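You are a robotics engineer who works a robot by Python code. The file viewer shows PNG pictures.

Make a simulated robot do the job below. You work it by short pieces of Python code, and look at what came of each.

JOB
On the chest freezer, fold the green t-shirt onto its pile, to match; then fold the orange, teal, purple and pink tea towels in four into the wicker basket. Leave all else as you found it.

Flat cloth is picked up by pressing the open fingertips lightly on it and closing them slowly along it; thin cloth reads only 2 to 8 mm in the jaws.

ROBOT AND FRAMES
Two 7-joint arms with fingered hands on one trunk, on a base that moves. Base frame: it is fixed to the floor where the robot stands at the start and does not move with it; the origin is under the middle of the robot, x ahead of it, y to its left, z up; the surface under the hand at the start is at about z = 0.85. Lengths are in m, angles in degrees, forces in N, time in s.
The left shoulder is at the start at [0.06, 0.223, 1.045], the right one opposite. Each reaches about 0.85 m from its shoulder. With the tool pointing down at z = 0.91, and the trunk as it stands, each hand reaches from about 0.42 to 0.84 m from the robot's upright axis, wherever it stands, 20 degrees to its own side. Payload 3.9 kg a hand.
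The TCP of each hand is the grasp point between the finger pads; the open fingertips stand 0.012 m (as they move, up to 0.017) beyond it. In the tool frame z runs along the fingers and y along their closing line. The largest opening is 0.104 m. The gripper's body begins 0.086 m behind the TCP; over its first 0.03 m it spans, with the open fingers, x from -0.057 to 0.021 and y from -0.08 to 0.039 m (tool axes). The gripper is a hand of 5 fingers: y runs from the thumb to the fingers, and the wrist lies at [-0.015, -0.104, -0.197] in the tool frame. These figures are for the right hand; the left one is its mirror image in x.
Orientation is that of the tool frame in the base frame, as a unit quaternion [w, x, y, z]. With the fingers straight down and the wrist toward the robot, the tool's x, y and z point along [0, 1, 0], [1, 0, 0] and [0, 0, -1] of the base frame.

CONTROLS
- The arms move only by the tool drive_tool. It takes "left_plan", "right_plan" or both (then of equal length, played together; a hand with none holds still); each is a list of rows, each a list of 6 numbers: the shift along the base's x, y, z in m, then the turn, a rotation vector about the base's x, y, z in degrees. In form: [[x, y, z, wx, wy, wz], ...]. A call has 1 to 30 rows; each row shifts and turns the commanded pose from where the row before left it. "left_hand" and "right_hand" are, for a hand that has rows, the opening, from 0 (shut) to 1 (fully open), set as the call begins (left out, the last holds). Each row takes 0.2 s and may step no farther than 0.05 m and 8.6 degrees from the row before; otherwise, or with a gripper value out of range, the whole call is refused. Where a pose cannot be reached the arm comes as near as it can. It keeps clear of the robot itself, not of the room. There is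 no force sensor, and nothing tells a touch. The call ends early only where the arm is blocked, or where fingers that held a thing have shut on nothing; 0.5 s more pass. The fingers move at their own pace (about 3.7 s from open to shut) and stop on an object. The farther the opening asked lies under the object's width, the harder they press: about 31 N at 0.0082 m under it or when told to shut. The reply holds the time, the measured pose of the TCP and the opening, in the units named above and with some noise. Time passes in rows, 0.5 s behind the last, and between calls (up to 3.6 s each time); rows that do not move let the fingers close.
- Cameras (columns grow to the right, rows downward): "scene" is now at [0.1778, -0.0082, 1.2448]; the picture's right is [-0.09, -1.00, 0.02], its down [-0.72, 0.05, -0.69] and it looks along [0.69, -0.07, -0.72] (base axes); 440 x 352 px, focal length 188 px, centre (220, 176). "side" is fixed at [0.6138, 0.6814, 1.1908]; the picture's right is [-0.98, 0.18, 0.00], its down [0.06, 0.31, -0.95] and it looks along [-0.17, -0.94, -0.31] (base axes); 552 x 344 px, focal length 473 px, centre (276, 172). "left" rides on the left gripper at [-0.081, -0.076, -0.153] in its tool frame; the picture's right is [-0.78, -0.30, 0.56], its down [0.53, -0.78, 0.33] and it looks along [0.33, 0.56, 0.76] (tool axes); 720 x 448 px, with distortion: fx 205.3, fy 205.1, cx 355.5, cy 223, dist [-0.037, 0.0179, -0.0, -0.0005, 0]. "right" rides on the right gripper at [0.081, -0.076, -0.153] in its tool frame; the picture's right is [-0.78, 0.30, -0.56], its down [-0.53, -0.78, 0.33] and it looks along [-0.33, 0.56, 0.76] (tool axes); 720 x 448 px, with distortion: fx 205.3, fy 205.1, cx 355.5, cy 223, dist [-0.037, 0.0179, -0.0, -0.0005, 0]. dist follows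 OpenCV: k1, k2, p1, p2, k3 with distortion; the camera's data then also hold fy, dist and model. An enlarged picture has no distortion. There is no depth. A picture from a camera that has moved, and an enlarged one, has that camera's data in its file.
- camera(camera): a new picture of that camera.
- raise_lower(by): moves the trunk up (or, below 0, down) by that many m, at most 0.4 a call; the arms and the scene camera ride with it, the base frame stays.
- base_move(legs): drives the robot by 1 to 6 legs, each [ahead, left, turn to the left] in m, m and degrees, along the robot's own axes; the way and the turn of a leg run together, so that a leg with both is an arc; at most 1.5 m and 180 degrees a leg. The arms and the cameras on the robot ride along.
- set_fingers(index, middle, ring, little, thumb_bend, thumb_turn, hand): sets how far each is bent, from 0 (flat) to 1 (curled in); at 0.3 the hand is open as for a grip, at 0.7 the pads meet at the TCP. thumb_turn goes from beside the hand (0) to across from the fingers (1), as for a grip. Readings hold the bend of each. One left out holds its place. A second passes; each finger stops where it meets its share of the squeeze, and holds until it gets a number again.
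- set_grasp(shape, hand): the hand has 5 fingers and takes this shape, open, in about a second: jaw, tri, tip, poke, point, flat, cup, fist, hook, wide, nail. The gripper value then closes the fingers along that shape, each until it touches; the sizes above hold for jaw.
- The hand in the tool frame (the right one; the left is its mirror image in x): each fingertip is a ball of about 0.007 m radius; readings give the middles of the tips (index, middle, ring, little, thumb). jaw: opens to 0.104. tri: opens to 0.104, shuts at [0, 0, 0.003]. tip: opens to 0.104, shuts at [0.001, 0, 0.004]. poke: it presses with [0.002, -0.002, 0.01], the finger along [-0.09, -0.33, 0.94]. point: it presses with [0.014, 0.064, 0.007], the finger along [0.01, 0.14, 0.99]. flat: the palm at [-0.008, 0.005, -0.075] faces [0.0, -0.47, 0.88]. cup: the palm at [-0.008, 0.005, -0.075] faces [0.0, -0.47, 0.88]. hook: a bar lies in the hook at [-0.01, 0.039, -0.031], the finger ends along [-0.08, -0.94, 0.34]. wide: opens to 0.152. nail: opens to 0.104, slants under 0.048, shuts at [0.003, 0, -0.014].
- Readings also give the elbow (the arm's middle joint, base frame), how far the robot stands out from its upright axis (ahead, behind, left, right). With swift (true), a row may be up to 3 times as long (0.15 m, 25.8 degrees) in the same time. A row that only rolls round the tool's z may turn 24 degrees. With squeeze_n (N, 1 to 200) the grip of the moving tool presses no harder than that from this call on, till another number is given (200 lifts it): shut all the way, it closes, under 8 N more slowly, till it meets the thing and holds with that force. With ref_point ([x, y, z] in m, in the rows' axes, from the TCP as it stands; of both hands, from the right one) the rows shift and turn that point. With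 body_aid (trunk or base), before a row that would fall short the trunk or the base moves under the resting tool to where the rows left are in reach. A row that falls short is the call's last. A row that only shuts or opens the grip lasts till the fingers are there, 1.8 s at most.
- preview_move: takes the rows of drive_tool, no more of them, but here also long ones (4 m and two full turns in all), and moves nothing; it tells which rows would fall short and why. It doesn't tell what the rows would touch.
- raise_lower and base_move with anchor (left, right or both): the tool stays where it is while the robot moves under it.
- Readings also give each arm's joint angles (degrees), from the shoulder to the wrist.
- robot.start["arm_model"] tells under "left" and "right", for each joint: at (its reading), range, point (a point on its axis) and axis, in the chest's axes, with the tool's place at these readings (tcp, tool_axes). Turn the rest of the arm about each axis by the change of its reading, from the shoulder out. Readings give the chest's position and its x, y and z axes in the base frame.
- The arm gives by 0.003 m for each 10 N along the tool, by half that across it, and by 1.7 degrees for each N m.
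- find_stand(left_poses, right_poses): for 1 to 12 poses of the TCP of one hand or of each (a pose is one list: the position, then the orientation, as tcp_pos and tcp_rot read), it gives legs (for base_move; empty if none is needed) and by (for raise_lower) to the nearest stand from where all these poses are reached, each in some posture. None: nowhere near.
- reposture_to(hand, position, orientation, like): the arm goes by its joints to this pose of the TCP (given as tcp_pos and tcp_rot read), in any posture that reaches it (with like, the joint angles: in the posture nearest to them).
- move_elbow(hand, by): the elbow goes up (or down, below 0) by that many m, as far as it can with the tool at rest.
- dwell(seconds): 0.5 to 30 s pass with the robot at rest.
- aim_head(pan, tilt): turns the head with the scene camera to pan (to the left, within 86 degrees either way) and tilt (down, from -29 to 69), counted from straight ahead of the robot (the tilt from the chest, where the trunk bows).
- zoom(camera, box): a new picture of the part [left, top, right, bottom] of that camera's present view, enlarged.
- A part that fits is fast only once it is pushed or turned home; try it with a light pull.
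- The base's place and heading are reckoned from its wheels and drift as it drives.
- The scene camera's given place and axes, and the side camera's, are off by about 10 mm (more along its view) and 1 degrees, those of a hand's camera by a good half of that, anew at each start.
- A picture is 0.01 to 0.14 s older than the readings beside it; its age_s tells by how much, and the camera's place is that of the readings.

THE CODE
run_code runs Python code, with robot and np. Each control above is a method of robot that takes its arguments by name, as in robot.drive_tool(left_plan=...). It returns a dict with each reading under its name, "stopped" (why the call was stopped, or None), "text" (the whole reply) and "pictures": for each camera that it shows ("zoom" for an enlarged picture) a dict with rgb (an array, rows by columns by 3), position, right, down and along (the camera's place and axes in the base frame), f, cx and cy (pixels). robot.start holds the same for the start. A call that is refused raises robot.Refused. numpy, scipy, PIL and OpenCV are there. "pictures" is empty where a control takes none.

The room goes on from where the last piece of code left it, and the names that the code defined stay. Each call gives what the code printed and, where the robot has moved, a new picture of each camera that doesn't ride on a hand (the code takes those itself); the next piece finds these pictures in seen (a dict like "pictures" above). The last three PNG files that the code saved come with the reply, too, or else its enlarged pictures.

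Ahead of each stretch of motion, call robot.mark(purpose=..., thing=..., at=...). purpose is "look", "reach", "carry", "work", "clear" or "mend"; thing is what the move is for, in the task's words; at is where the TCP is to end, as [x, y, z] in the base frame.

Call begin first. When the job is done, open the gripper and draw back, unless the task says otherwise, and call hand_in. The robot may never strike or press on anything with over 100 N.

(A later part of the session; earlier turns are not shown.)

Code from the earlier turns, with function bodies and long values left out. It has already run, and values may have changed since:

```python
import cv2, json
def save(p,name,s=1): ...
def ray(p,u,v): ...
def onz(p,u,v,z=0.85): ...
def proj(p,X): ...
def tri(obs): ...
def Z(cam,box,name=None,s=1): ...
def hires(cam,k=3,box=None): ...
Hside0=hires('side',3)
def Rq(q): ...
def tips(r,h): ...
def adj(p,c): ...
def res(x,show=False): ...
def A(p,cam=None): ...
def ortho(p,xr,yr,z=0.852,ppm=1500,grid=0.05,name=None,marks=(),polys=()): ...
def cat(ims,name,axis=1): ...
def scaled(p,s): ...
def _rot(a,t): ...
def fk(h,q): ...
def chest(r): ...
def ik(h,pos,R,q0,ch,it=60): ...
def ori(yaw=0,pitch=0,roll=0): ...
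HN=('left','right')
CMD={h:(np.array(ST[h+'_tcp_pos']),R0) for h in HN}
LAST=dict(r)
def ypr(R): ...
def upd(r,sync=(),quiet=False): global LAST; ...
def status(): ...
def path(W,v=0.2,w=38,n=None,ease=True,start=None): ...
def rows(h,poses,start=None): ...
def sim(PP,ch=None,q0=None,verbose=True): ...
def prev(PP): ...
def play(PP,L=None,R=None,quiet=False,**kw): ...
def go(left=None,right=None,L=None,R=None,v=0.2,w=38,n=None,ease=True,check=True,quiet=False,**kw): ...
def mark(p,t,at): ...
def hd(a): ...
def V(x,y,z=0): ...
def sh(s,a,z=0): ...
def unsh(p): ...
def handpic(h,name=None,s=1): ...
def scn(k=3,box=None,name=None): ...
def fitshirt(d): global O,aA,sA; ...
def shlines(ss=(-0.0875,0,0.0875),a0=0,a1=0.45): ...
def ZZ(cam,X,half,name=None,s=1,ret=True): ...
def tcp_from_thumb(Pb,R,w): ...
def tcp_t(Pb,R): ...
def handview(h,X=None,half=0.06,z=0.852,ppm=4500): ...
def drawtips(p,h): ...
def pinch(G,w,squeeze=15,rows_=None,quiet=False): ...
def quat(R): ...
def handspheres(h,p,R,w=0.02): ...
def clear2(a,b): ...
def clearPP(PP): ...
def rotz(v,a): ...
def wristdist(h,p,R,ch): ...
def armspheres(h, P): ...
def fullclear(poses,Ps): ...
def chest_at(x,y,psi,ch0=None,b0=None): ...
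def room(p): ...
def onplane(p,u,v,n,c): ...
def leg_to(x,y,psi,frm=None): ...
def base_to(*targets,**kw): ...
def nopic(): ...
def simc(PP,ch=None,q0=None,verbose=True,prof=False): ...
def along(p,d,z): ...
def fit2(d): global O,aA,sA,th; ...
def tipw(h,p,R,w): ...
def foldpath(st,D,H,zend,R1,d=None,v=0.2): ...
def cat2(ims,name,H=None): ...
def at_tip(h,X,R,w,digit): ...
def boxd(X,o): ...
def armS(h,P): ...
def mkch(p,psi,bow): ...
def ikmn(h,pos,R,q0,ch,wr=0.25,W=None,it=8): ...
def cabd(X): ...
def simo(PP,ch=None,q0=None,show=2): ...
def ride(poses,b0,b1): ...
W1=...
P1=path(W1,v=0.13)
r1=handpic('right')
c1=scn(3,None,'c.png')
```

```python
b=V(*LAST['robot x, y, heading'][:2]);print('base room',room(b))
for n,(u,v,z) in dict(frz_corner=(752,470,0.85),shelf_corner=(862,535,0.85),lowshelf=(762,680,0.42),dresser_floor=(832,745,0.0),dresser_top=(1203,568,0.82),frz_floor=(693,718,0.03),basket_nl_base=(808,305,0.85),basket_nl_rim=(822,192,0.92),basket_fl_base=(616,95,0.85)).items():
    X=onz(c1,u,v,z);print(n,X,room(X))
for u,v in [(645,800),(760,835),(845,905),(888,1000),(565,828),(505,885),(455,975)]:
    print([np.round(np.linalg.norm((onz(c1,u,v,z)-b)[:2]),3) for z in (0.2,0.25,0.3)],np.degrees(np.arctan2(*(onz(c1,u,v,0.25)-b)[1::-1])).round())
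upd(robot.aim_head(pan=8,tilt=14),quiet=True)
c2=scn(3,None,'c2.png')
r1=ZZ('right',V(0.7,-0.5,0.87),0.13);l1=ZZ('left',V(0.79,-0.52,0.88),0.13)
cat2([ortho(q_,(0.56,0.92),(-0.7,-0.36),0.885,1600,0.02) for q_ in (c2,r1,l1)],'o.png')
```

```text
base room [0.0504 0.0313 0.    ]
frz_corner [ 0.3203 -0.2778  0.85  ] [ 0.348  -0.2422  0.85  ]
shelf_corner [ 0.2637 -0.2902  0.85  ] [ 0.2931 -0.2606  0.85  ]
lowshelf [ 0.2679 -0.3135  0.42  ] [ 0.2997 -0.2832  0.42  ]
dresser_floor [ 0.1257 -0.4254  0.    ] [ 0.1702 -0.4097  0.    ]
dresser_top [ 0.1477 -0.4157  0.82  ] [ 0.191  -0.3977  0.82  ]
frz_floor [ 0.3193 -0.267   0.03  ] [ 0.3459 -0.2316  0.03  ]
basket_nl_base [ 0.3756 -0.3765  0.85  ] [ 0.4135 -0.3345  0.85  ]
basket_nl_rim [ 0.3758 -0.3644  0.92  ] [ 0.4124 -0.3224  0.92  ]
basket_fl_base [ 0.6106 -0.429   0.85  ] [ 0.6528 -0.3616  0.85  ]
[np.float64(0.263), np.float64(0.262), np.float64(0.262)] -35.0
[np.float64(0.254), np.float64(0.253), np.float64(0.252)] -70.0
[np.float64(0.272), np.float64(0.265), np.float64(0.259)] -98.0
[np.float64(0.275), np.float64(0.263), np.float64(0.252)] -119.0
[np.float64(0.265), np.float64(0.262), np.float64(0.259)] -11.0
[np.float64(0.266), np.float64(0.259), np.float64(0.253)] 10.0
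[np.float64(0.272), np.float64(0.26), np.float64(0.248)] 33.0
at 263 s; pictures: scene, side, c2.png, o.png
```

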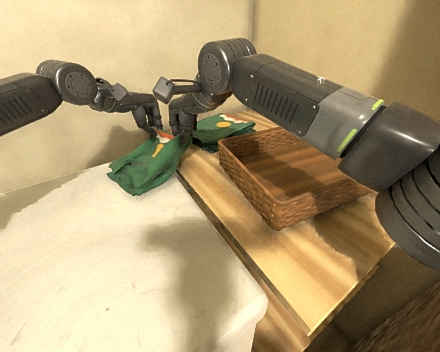

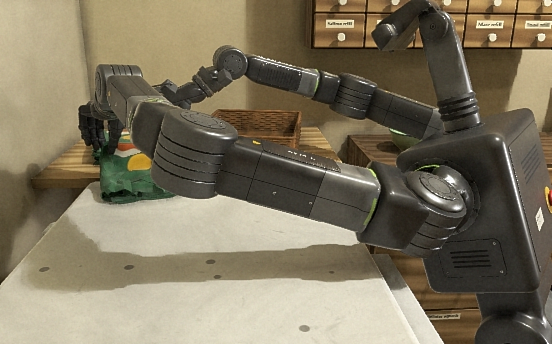

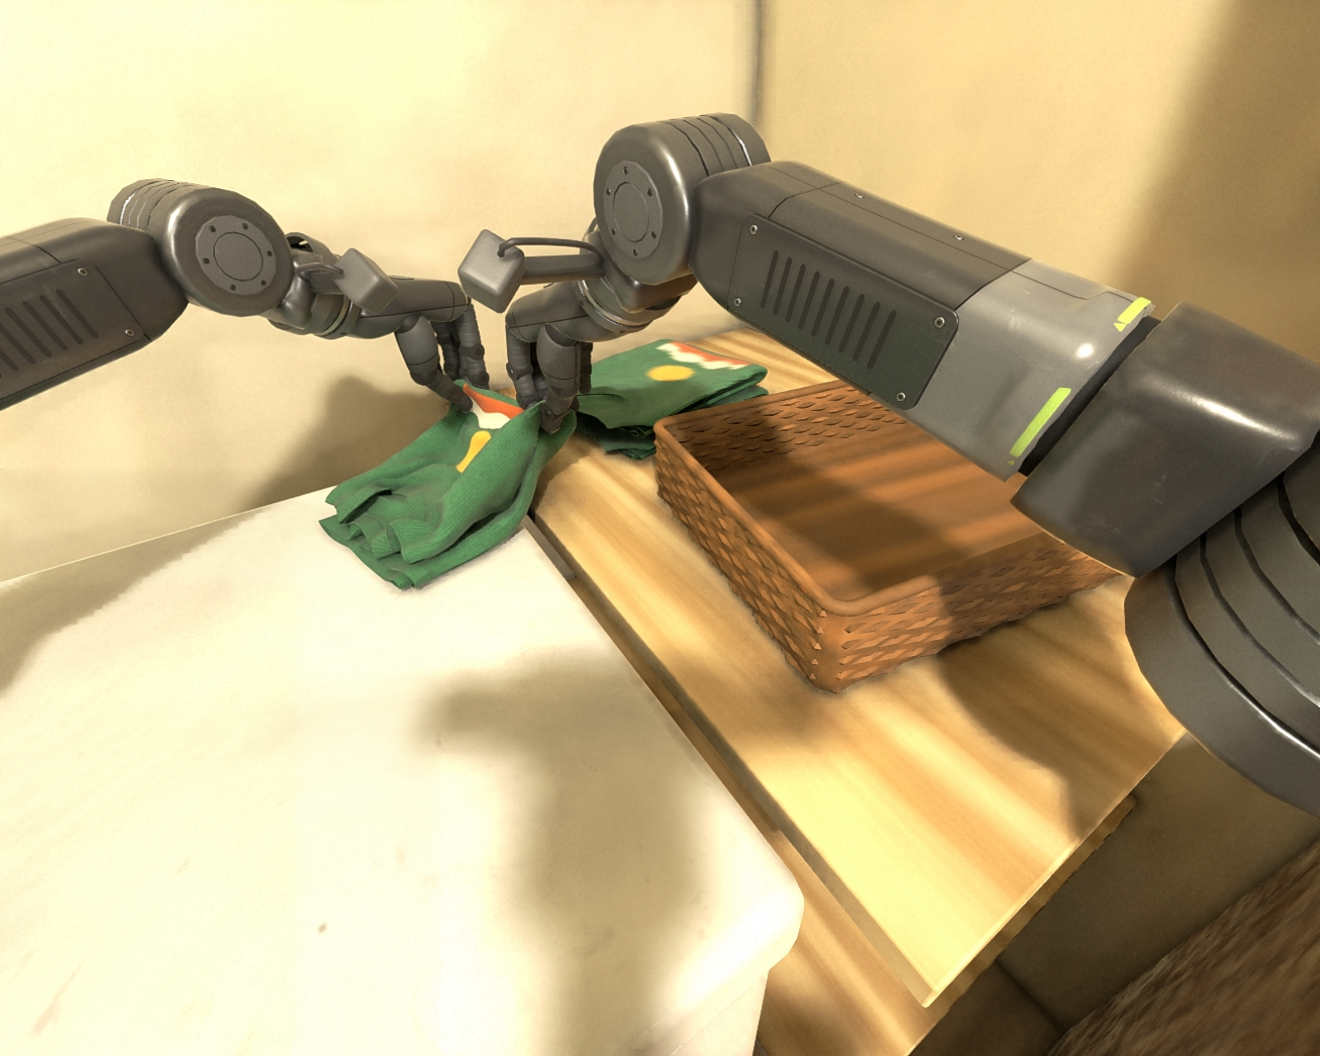

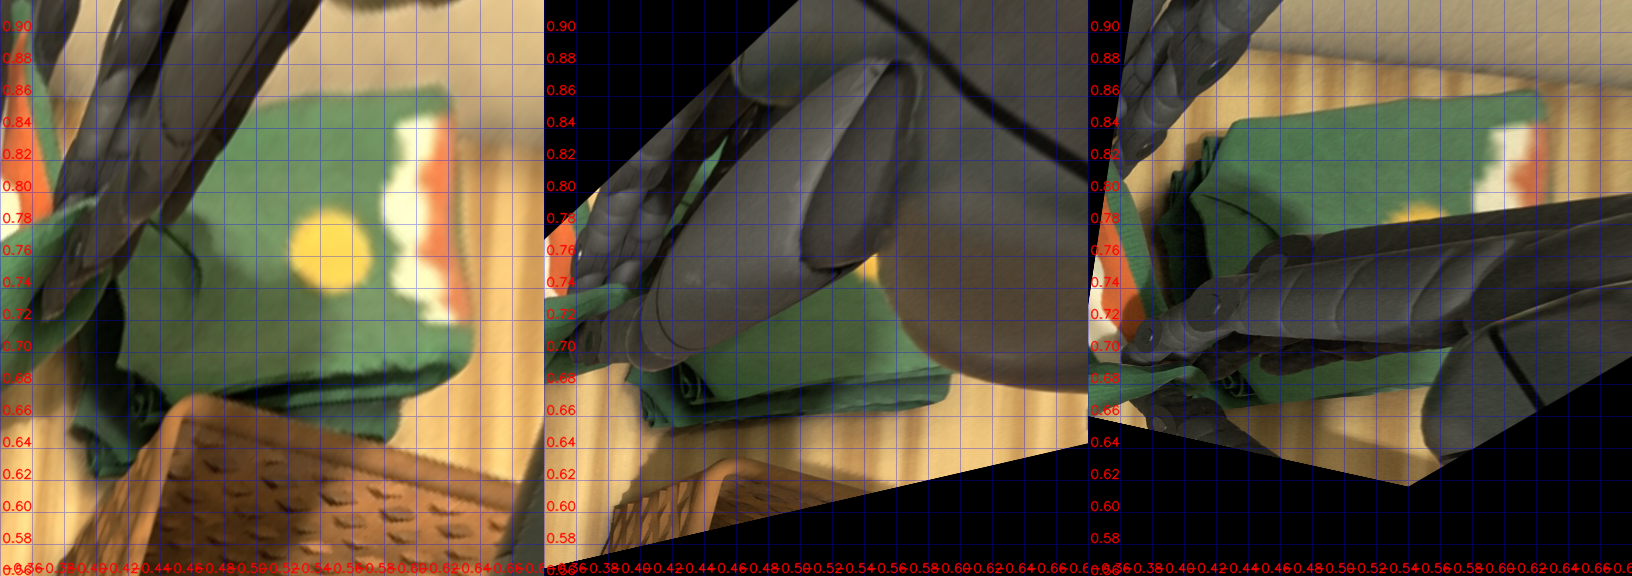

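```python
B1=(0.062,-0.076,-46);bb=LAST['robot x, y, heading']
S1=ride(CMD,bb,B1)
W2={'left':[(V(0.812,-0.485,0.948),ori(-63,24)),(V(0.822,-0.55,0.945),ori(-60,29)),(V(0.827,-0.585,0.93),ori(-59,32))],'right':[(V(0.695,-0.498,0.948),ori(0,17)),(V(0.705,-0.562,0.945),ori(-5,22)),(V(0.709,-0.597,0.93),ori(-8,25))]}
P2=path(W2,start=S1,v=0.1);simo(P2,chest_at(*B1),show=3)
base_to(B1)
print(LAST['left_elbow'],LAST['right_elbow'])
cat2([handpic('left'),handpic('right')],'h.png')
ZZ('scene',V(0.72,-0.45,0.88),0.2,'c.png',2)
```

```text
2 c0.057  | l e0.000 wd0.570 m35(j1) elb[ 0.61 -0.06  1.03] top 0.011 hb0.138 | r e0.000 wd0.618 m13(j2) elb[ 0.25 -0.48  1.01] basket 0.056 hb0.067
5 c0.053  | l e0.000 wd0.594 m33(j4) elb[ 0.6  -0.11  1.02] top 0.011 hb0.123 | r e0.000 wd0.626 m8(j4) elb[ 0.26 -0.47  1.01] basket 0.048 hb0.082
8 c0.051  | l e0.000 wd0.612 m22(j4) elb[ 0.58 -0.16  1.  ] top 0.011 hb0.109 | r e0.000 wd0.630 m1(j4) elb[ 0.26 -0.47  0.99] basket 0.036 hb0.086
L [ 0.7939 -0.4449  0.923 ] err mm [0. 0. 0.] ypr [-65.9  20.    0.1] w 0.0 tipz [0.9129 0.9116 0.9089] q [136, 44, -105, 69, 101, -42, 5]
R [ 0.6782 -0.4653  0.923 ] err mm [0. 0. 0.] ypr [ 3.1 13.8 -0. ] w 0.0078 tipz [0.9161 0.916  0.915 ] q [126, -6, -81, 45, 92, -55, 4]
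t 264.6 base [0.0648, -0.0755, -45.5] chest [0.1185, -0.13, 0.935] bow 21.2
[0.612, -0.014, 1.023] [0.235, -0.499, 1.009]
at 265 s; pictures: scene, side, h.png, c.png
```

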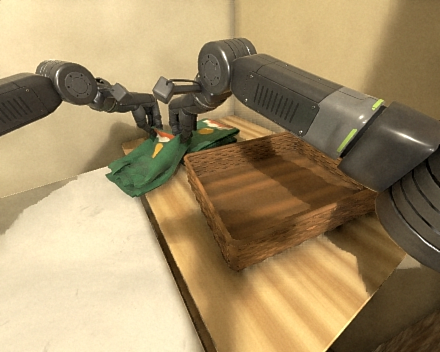

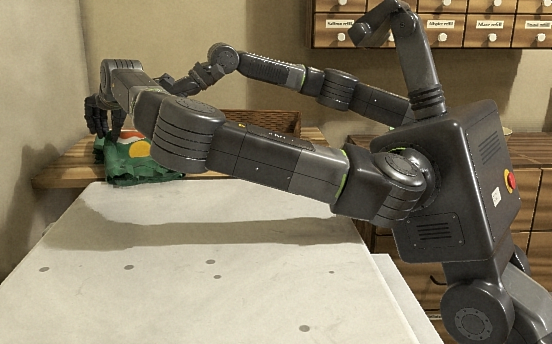

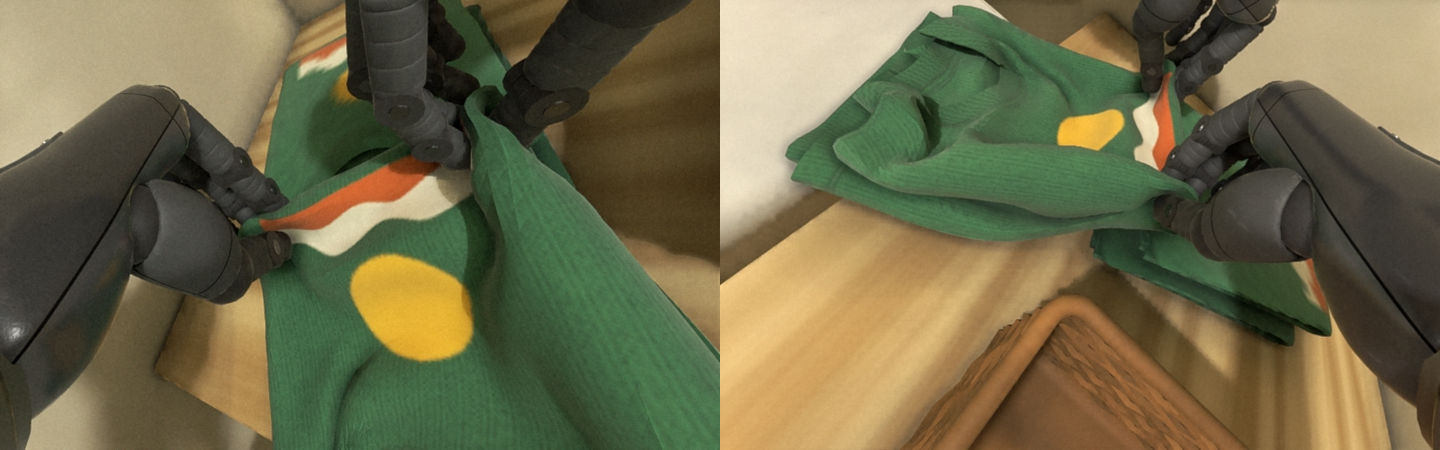

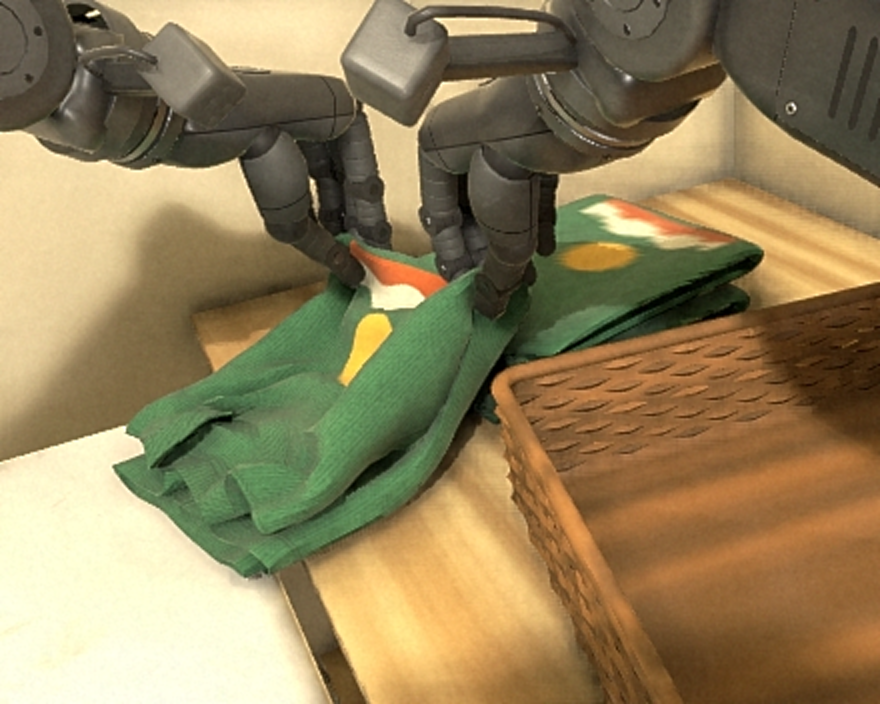

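```python
W2={'left':[(V(0.812,-0.485,0.948),ori(-63,24)),(V(0.822,-0.55,0.945),ori(-60,29)),(V(0.827,-0.587,0.928),ori(-59,32))],'right':[(V(0.695,-0.498,0.948),ori(-2,20)),(V(0.705,-0.562,0.945),ori(-9,26)),(V(0.709,-0.599,0.928),ori(-13,29))]}
P2=path(W2,v=0.1);simo(P2,show=3)
assert prev(P2)
play(P2);print(LAST['left_elbow'],LAST['right_elbow'])
cat2([handpic('left'),handpic('right')],'h.png')
ZZ('scene',V(0.75,-0.52,0.89),0.16,'c.png',2)
ZZ('side',V(0.76,-0.5,0.89),0.1,'s.png',2)
```

```text
2 c0.056  | l e0.000 wd0.571 m35(j1) elb[ 0.61 -0.06  1.03] top 0.011 hb0.138 | r e0.000 wd0.606 m17(j2) elb[ 0.24 -0.5   1.01] bowls 0.058 hb0.064
5 c0.050  | l e0.000 wd0.595 m32(j4) elb[ 0.6  -0.11  1.02] top 0.011 hb0.123 | r e0.000 wd0.610 m19(j2) elb[ 0.23 -0.51  1.  ] basket 0.051 hb0.080
8 c0.047  | l e0.000 wd0.614 m20(j4) elb[ 0.58 -0.16  1.  ] top 0.011 hb0.108 | r e0.000 wd0.613 m20(j2) elb[ 0.23 -0.51  0.99] basket 0.033 hb0.075
PREVIEW every row is in reach
INFO: ["left joints allow a turn about the tool's z of: [0.0, 0.0]", "right joints allow a turn about the tool's z of: [50.0, 0.0]"]
L [ 0.827  -0.5879  0.928 ] err mm [ 0.  -0.9  0. ] ypr [-59.1  31.9   0.4] w 0.0 tipz [0.9184 0.9171 0.9107] q [126, 19, -102, 35, 98, -29, 6]
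R [ 0.7088 -0.5995  0.928 ] err mm [-0.2 -0.5  0. ] ypr [-13.2  28.9   0.3] w 0.0078 tipz [0.9266 0.9254 0.9215] q [122, -2, -82, 36, 80, -38, 11]
t 267.7 base [0.0648, -0.0755, -45.5] chest [0.1184, -0.1311, 0.9351] bow 21.2
[0.577, -0.158, 1.0] [0.228, -0.516, 0.9849]
at 268 s; pictures: scene, side, h.png, c.png, s.png
```

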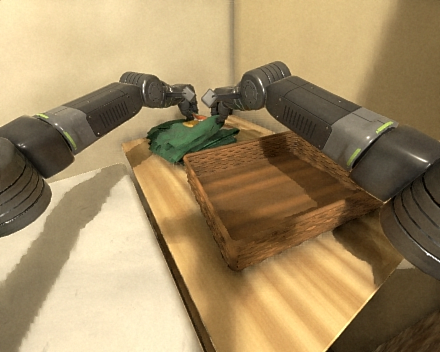

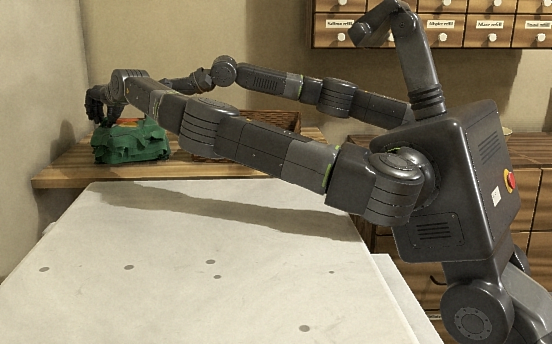

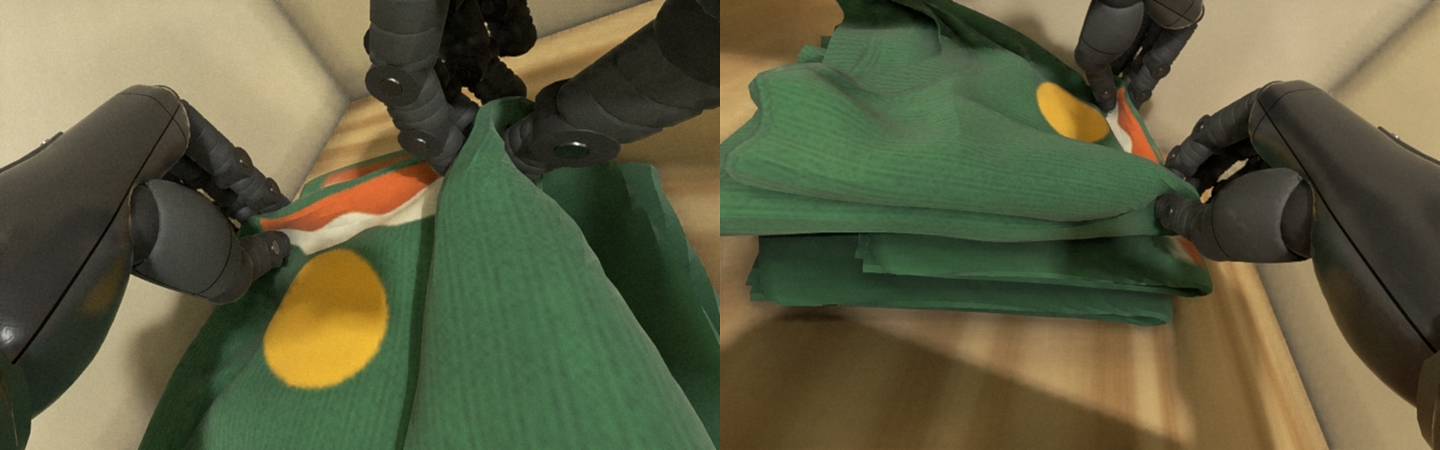

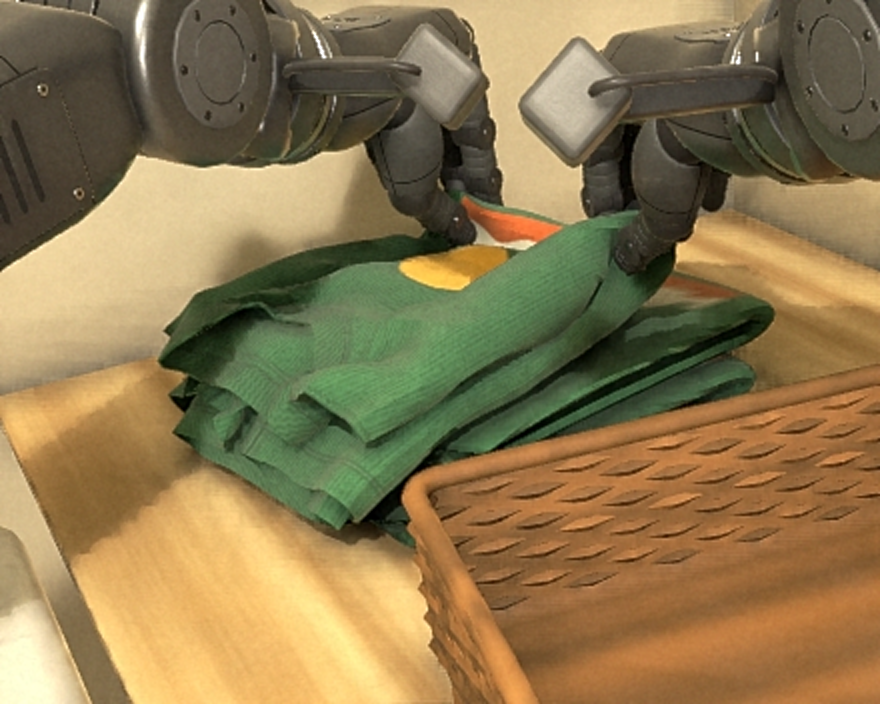

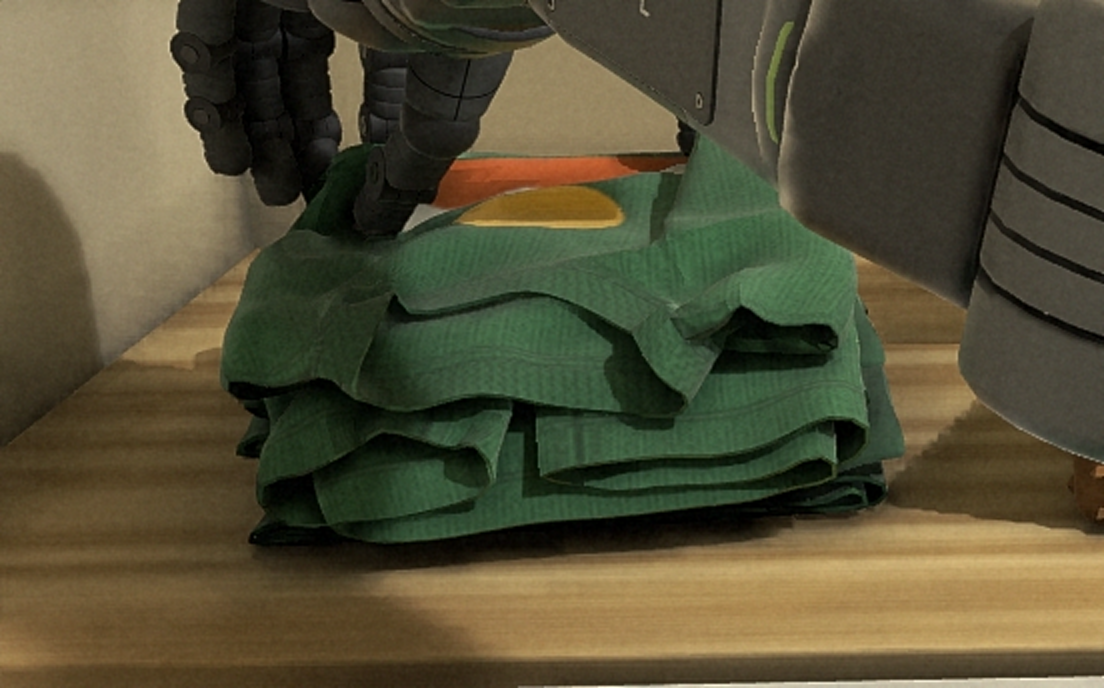

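```python
r1=handpic('right');c1=ZZ('scene',V(0.75,-0.52,0.89),0.16,None,2);s1=ZZ('side',V(0.76,-0.5,0.89),0.1,None,2)
r2=ZZ('right',V(0.69,-0.45,0.88),0.1,'r.png',1.6)
cat2([ortho(q_,(0.62,0.9),(-0.68,-0.34),0.885,1800,0.02) for q_ in (r1,c1)],'o.png')
print('hem near corner',tri([(c1,358,522),(s1,866,428)]))
print('hem far corner',tri([(c1,172,433),(s1,258,497)]))
print('near shoulder',tri([(c1,367,442),(s1,838,340)]))
print('pile near fold',onz(c1,772,315,0.88),onz(r1,492,292,0.88), onz(r1,143,270,0.875),onz(r1,30,297,0.855))
```

```text
hem near corner (array([ 0.6686, -0.4325,  0.8792]), [[-1.0, -5.9], [4.2, 7.1]])
hem far corner (array([ 0.8268, -0.4144,  0.8674]), [[-3.0, -14.6], [11.9, 22.6]])
near shoulder (array([ 0.6763, -0.4456,  0.9034]), [[-0.1, -0.3], [0.2, 0.4]])
pile near fold [ 0.6997 -0.6768  0.88  ] [ 0.7042 -0.6851  0.88  ] [ 0.6779 -0.483   0.875 ] [ 0.6729 -0.4567  0.855 ]
at 268 s; pictures: r.png, o.png
```

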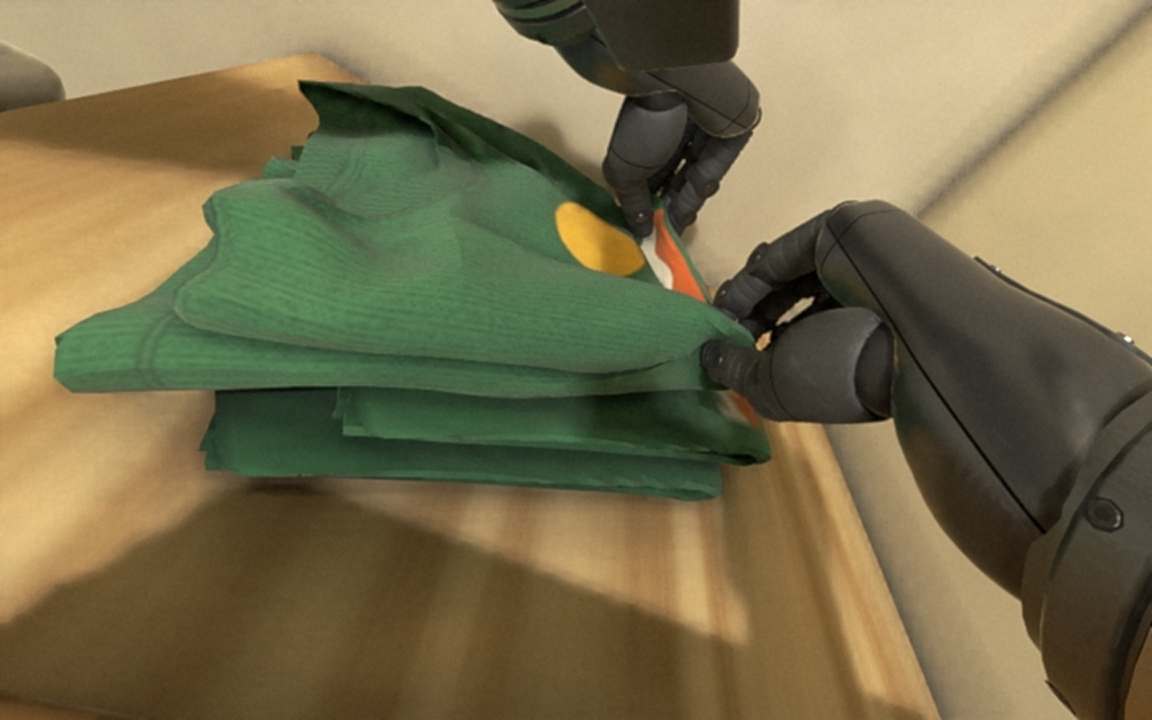

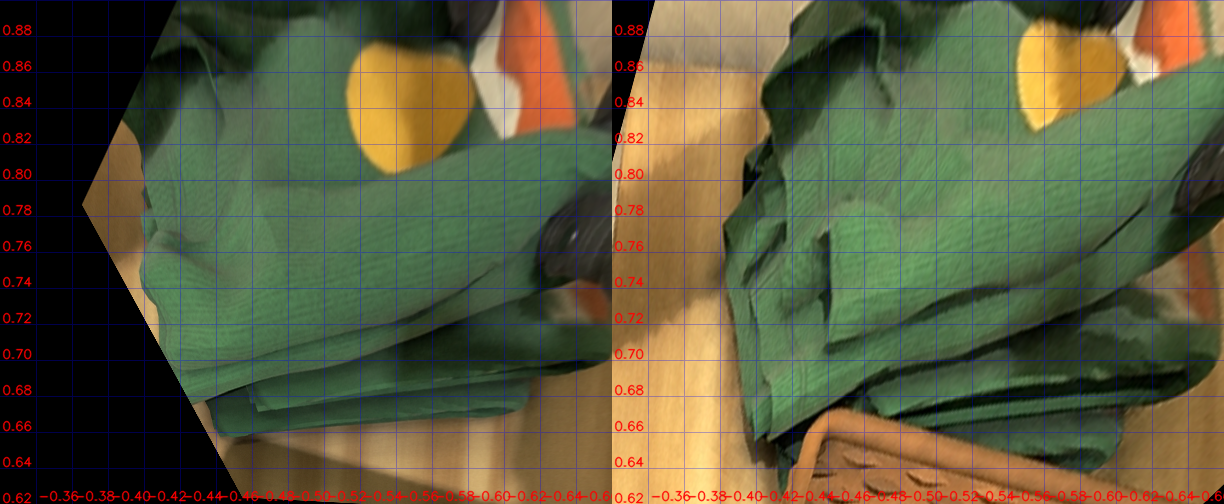

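```python
print('basket corner now',onz(c1,418,482,0.92),' before',onz(c2,665,428,0.92))
c3=scn(3,None,'c3.png')
a=ortho(c2,(0.3,0.92),(-0.75,-0.25),0.885,1200,0.05);b_=ortho(c3,(0.3,0.92),(-0.75,-0.25),0.885,1200,0.05)
cat2([a,b_],'o.png')
def crop(p,X,half,s=8):
    u,v=proj(p,X);hh=half*p['f']/((X-p['position'])@p['along'])
    M=np.array([[300/hh,0,450-u*300/hh],[0,300/hh,300-v*300/hh]]);return cv2.warpAffine(np.ascontiguousarray(p['rgb'],np.uint8),M,(900,600),flags=cv2.INTER_CUBIC)
X=V(0.76,-0.5,0.885)
cat2([crop(A(Hside0,'side') if 'cal' not in Hside0 else Hside0,X,0.09),crop(A(hires('side',3,None),'side'),X,0.09)],'s.png')
```

```text
basket corner now [ 0.6086 -0.4323  0.92  ]  before [ 0.5974 -0.4292  0.92  ]
at 268 s; pictures: c3.png, o.png, s.png
```

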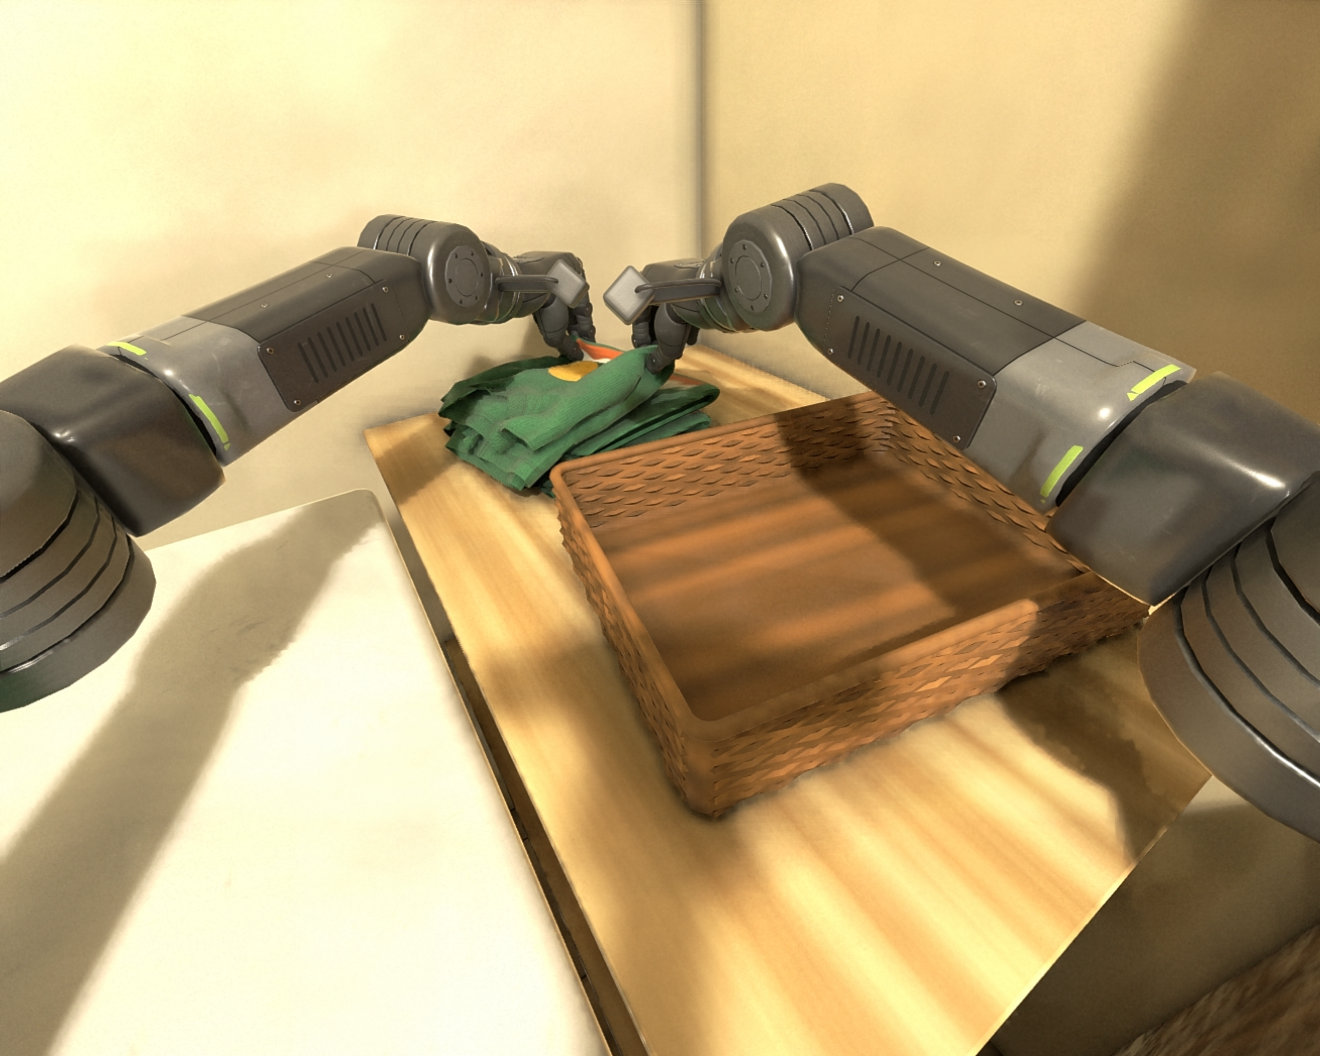

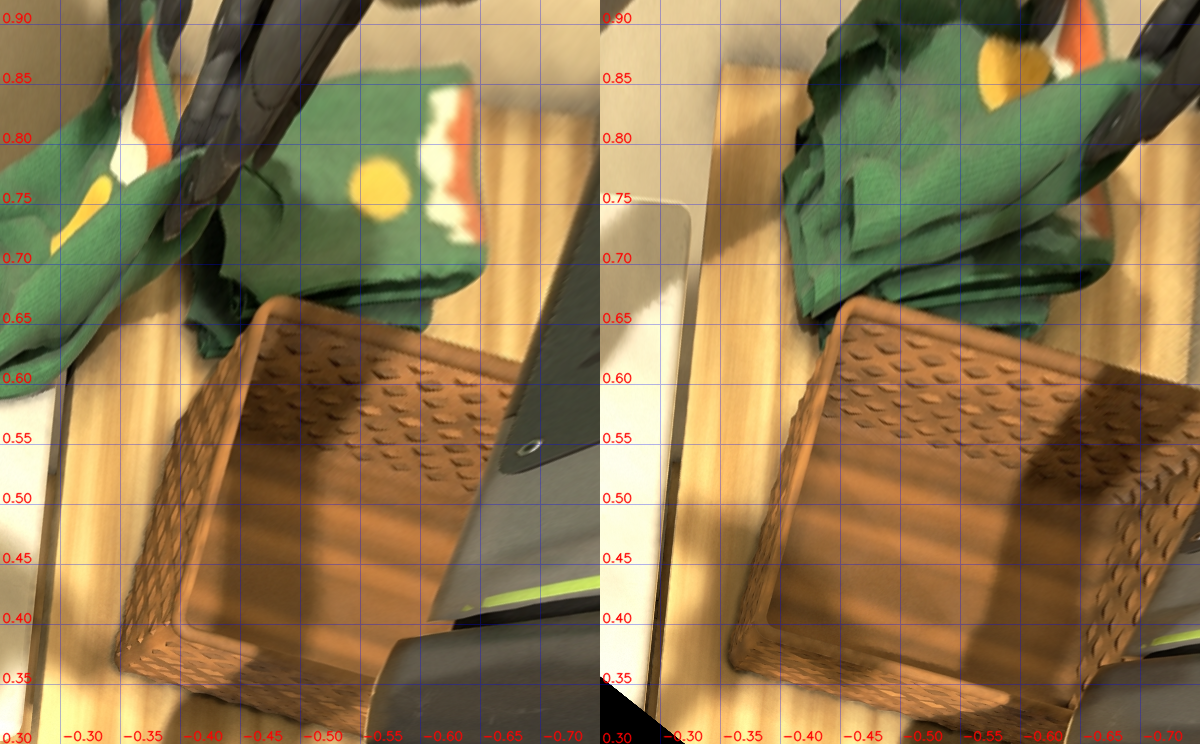

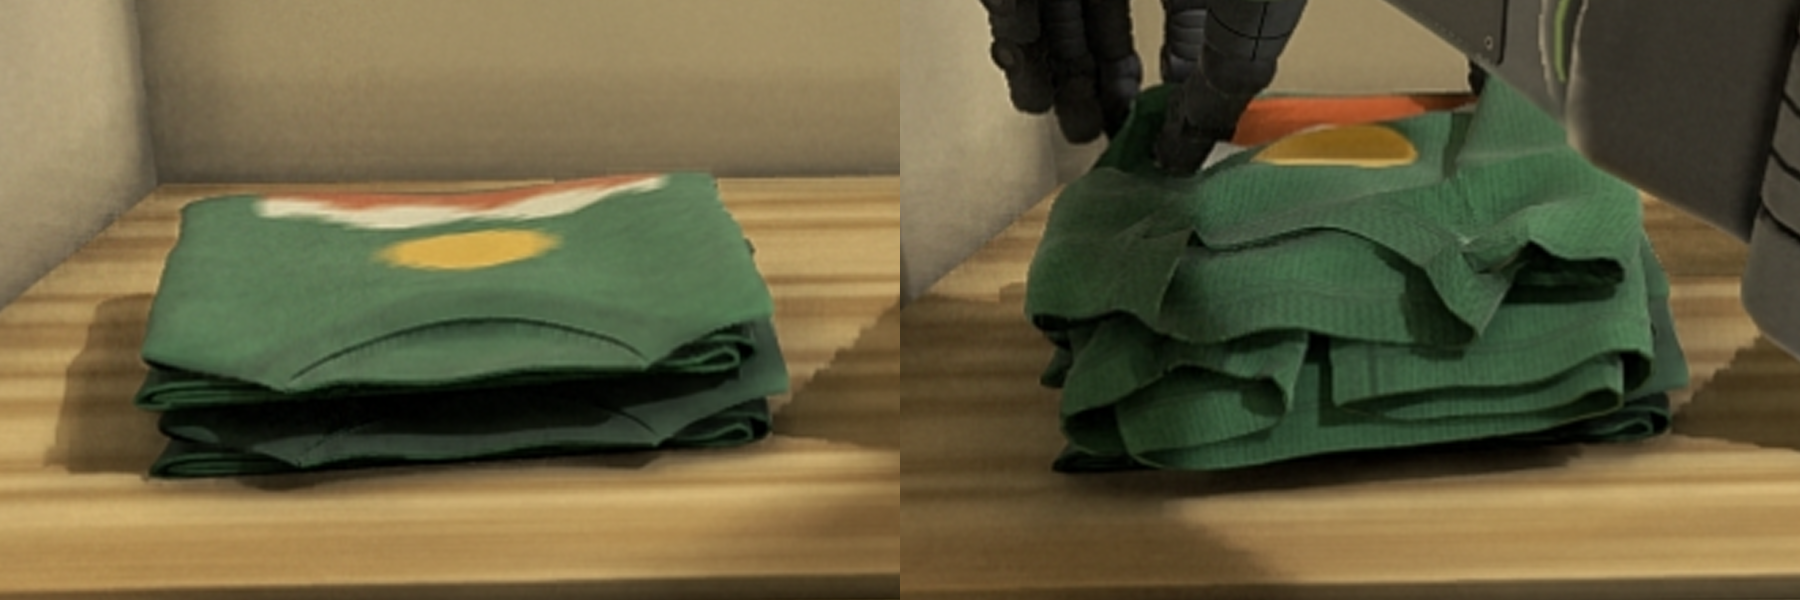

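```python
W3={'left':[(V(0.828,-0.598,0.945),ori(-57,36)),(V(0.829,-0.62,0.94),ori(-55,41))],'right':[(V(0.711,-0.611,0.945),ori(-15,31)),(V(0.712,-0.635,0.94),ori(-18,33))]}
P3=path(W3,v=0.06);simo(P3,show=2)
P4=path({'left':[(V(0.829,-0.622,0.914),ori(-55,40))],'right':[(V(0.712,-0.637,0.912),ori(-18,31))]},start={h:P3[h][-1] for h in HN},v=0.06)
simo({h:P3[h]+P4[h] for h in HN},show=20)
print(prev({h:P3[h]+P4[h] for h in HN}))
nopic()
```

```text
1 c0.043  | l e0.000 wd0.613 m21(j4) elb[ 0.58 -0.16  1.  ] top 0.012 hb0.113 | r e0.000 wd0.616 m19(j4) elb[ 0.24 -0.51  0.99] basket 0.037 hb0.088
3 c0.037  | l e0.000 wd0.614 m20(j4) elb[ 0.57 -0.18  1.  ] top 0.012 hb0.102 | r e0.000 wd0.618 m17(j4) elb[ 0.24 -0.51  0.99] basket 0.033 hb0.083
4 c0.036  | l e0.000 wd0.615 m19(j4) elb[ 0.57 -0.18  1.  ] top 0.012 hb0.096 | r e0.000 wd0.619 m16(j4) elb[ 0.24 -0.51  0.98] basket 0.030 hb0.079
8 c0.034  | l e0.000 wd0.615 m19(j4) elb[ 0.57 -0.18  0.99] top 0.012 hb0.079 | r e0.000 wd0.619 m15(j4) elb[ 0.24 -0.51  0.97] basket 0.017 hb0.057
PREVIEW every row is in reach
True
at 268 s; pictures: scene, side, z.png
```

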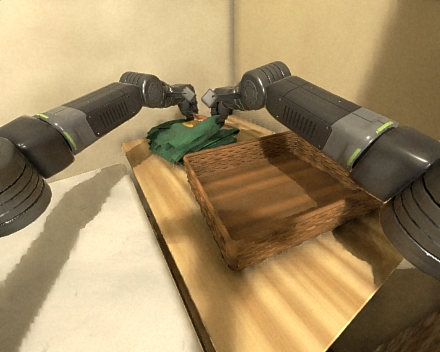

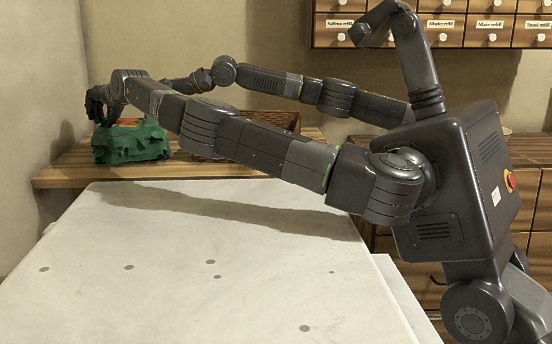

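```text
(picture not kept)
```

```python
upd(robot.move_elbow(hand='right',by=0.03),quiet=True);print(LAST['right_elbow'])
simo({h:P3[h]+P4[h] for h in HN},show=20)
play(P3);print(LAST['left_elbow'],LAST['right_elbow'])
r2=ZZ('right',V(0.70,-0.54,0.88),0.12,'r.png',1.6);c1=ZZ('scene',V(0.75,-0.52,0.89),0.16,'c.png',2)
cat2([ortho(q_,(0.62,0.9),(-0.72,-0.38),0.88,1800,0.02) for q_ in (r2,c1)],'o.png')
```

```text
[0.224, -0.51, 1.015]
8 c0.034  | l e0.000 wd0.615 m20(j4) elb[ 0.57 -0.18  0.99] top 0.011 hb0.079 | r e0.000 wd0.619 m15(j4) elb[ 0.24 -0.51  1.  ] basket 0.035 hb0.057
INFO: ["left joints allow a turn about the tool's z of: [0.0, 0.0]", "right joints allow a turn about the tool's z of: [0.0, 0.0]"]
L [ 0.8295 -0.6201  0.9394] err mm [ 0.5 -0.1 -0.6] ypr [-55.3  40.9   0.2] w 0.0 tipz [0.9304 0.9293 0.9203] q [126, 15, -110, 34, 84, -17, 27]
R [ 0.7116 -0.6344  0.9395] err mm [-0.4  0.6 -0.5] ypr [-17.8  32.9   0. ] w 0.0078 tipz [0.9394 0.9382 0.9341] q [127, -3, -101, 32, 94, -28, 15]
t 270.9 base [0.0648, -0.0755, -45.5] chest [0.1189, -0.1318, 0.9337] bow 21.4
[0.565, -0.177, 0.999] [0.227, -0.511, 1.007]
at 271 s; pictures: scene, side, r.png, c.png, o.png
```

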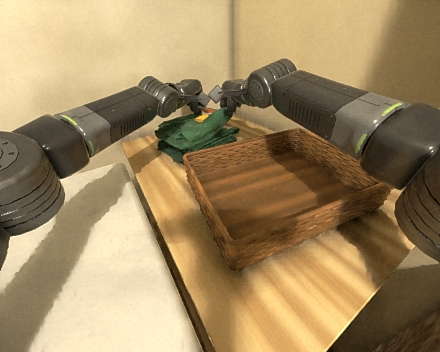

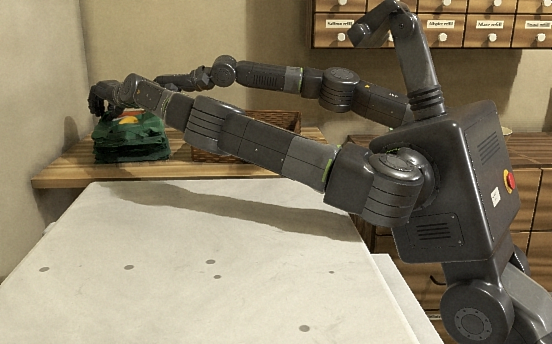

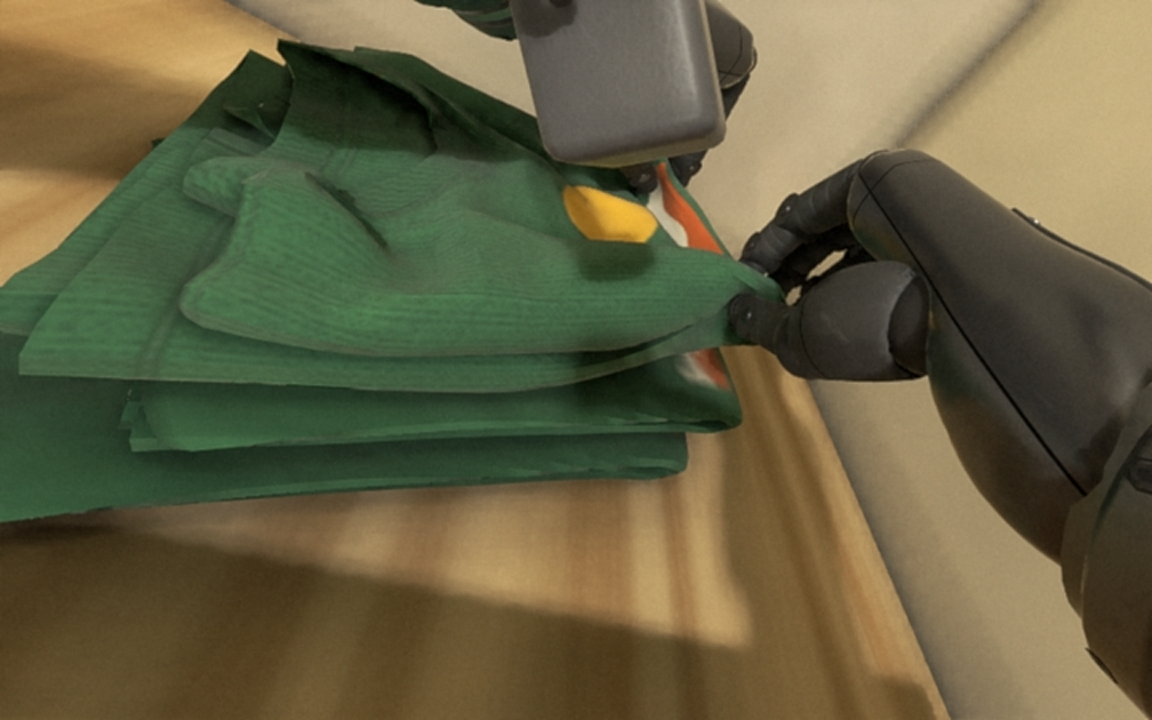

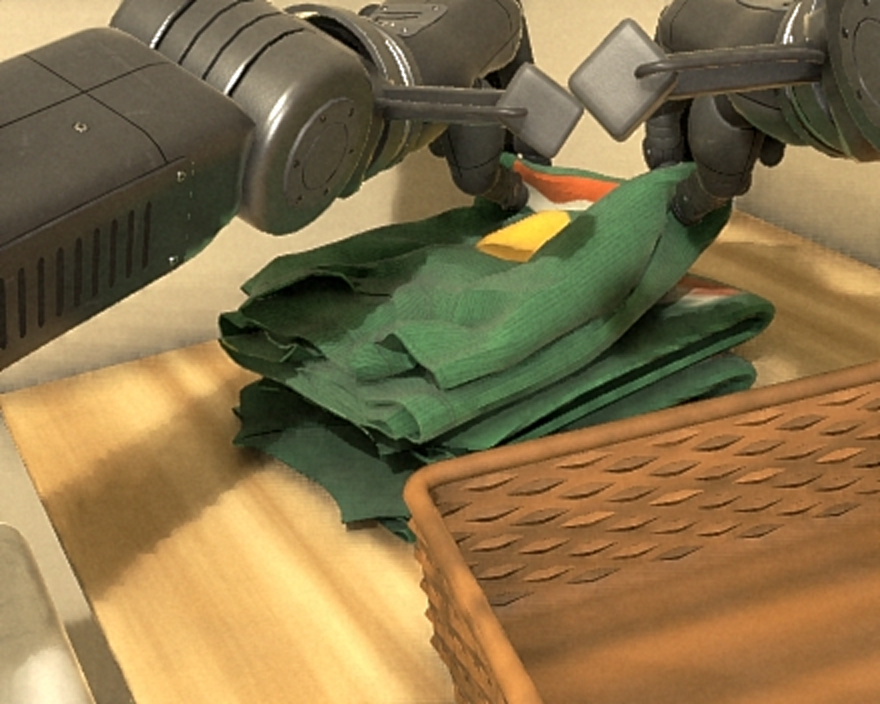

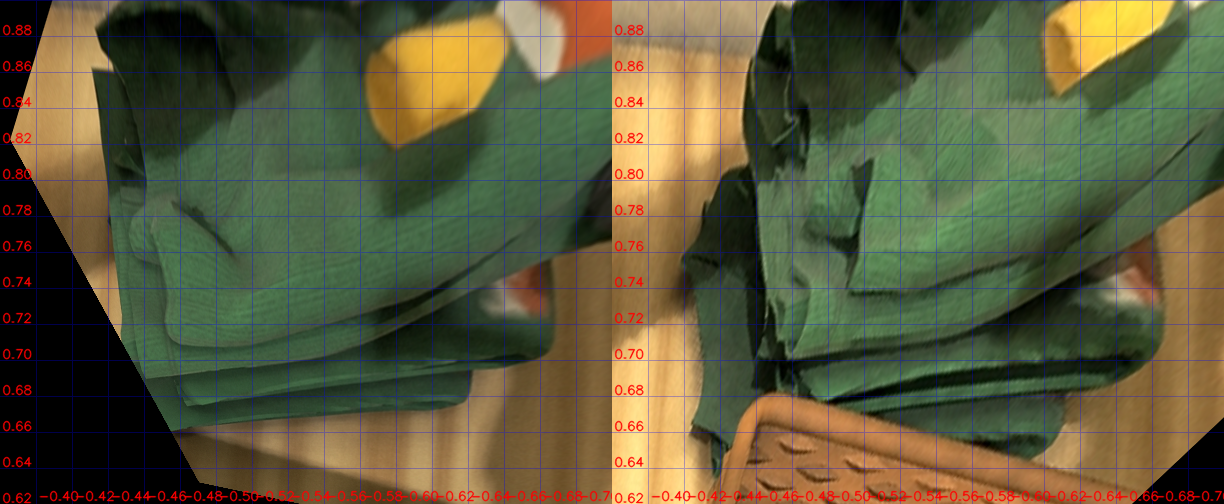

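```python
W4={'left':[(V(0.830,-0.626,0.916),ori(-55,39))],'right':[(V(0.712,-0.641,0.908),ori(-18,30))]}
P4=path(W4,v=0.06);simo(P4,show=9);assert prev(P4)
play(P4,quiet=True)
W5={'left':[(V(0.835,-0.636,0.923),ori(-55,40)),(V(0.836,-0.639,0.932),ori(-55,41))],'right':[(V(0.712,-0.641,0.912),ori(-18,30)),(V(0.700,-0.640,0.917),ori(-18,29))]}
P5=path(W5,n=5,ease=False);simo(P5,show=9);assert prev(P5)
mark('clear','green t-shirt on its pile',(0.78,-0.55,1.0))
play(P5,L=0.22,R=0.25);print(LAST['left_elbow'],LAST['right_elbow'])
r2=ZZ('right',V(0.72,-0.58,0.89),0.12,'r.png',1.6);c1=ZZ('scene',V(0.75,-0.55,0.89),0.14,'c.png',2);save(handpic('left'),'l.png')
```

```text
3 c0.033  | l e0.000 wd0.620 m15(j4) elb[ 0.56 -0.19  0.98] top 0.010 hb0.084 | r e0.000 wd0.623 m12(j4) elb[ 0.24 -0.5   0.99] basket 0.027 hb0.056
PREVIEW every row is in reach
INFO: ["left joints allow a turn about the tool's z of: [0.0, 0.0]", "right joints allow a turn about the tool's z of: [0.0, 0.0]"]
4 c0.034  | l e0.031 wd0.633 m1(j4) elb[ 0.53 -0.23  0.97] top 0.011 hb0.091 | r e0.000 wd0.617 m17(j4) elb[ 0.23 -0.52  1.  ] basket 0.040 hb0.065
PREVIEW every row is in reach
STOPPED: stopped in row 1 (left hand): the arm was blocked; the commanded pose is now the measured one
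INFO: ["left joints allow a turn about the tool's z of: [0.0, -40.0]", "right joints allow a turn about the tool's z of: [0.0, 0.0]", 'stopped in row 1 (left hand): the arm was blocked; the commanded pose is now the measured one']
L [ 0.8297 -0.6253  0.9204] err mm [0. 0. 0.] ypr [-55.1  39.    0.3] w 0.0046 tipz [0.9144 0.9149 0.9039] q [107, 6, -28, 30, 31, -36, -1]
R [ 0.7115 -0.6414  0.9085] err mm [0. 0. 0.] ypr [-17.9  29.7   0.3] w 0.0139 tipz [0.906  0.9074 0.8998] q [123, -5, -97, 26, 97, -30, 7]
t 274.8 base [0.0648, -0.0754, -45.5] chest [0.1179, -0.131, 0.9349] bow 21.2
L [ 0.8297 -0.6253  0.9204] err mm [0. 0. 0.] ypr [-55.1  39.    0.3] w 0.0046 tipz [0.9144 0.9149 0.9039] q [107, 6, -28, 30, 31, -36, -1]
R [ 0.7115 -0.6414  0.9085] err mm [0. 0. 0.] ypr [-17.9  29.7   0.3] w 0.0139 tipz [0.906  0.9074 0.8998] q [123, -5, -97, 26, 97, -30, 7]
t 274.8 base [0.0648, -0.0754, -45.5] chest [0.1179, -0.131, 0.9349] bow 21.2
Traceback (most recent call last):
  File "code124", line 7, in <module>
    play(P5,L=0.22,R=0.25);print(LAST['left_elbow'],LAST['right_elbow'])
    ~~~~^^^^^^^^^^^^^^^^^^
  File "code13", line 82, in play
    status();raise RuntimeError('stopped')
             ^^^^^^^^^^^^^^^^^^^^^^^^^^^^^
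RuntimeError: stopped
at 275 s; pictures: scene, side
```

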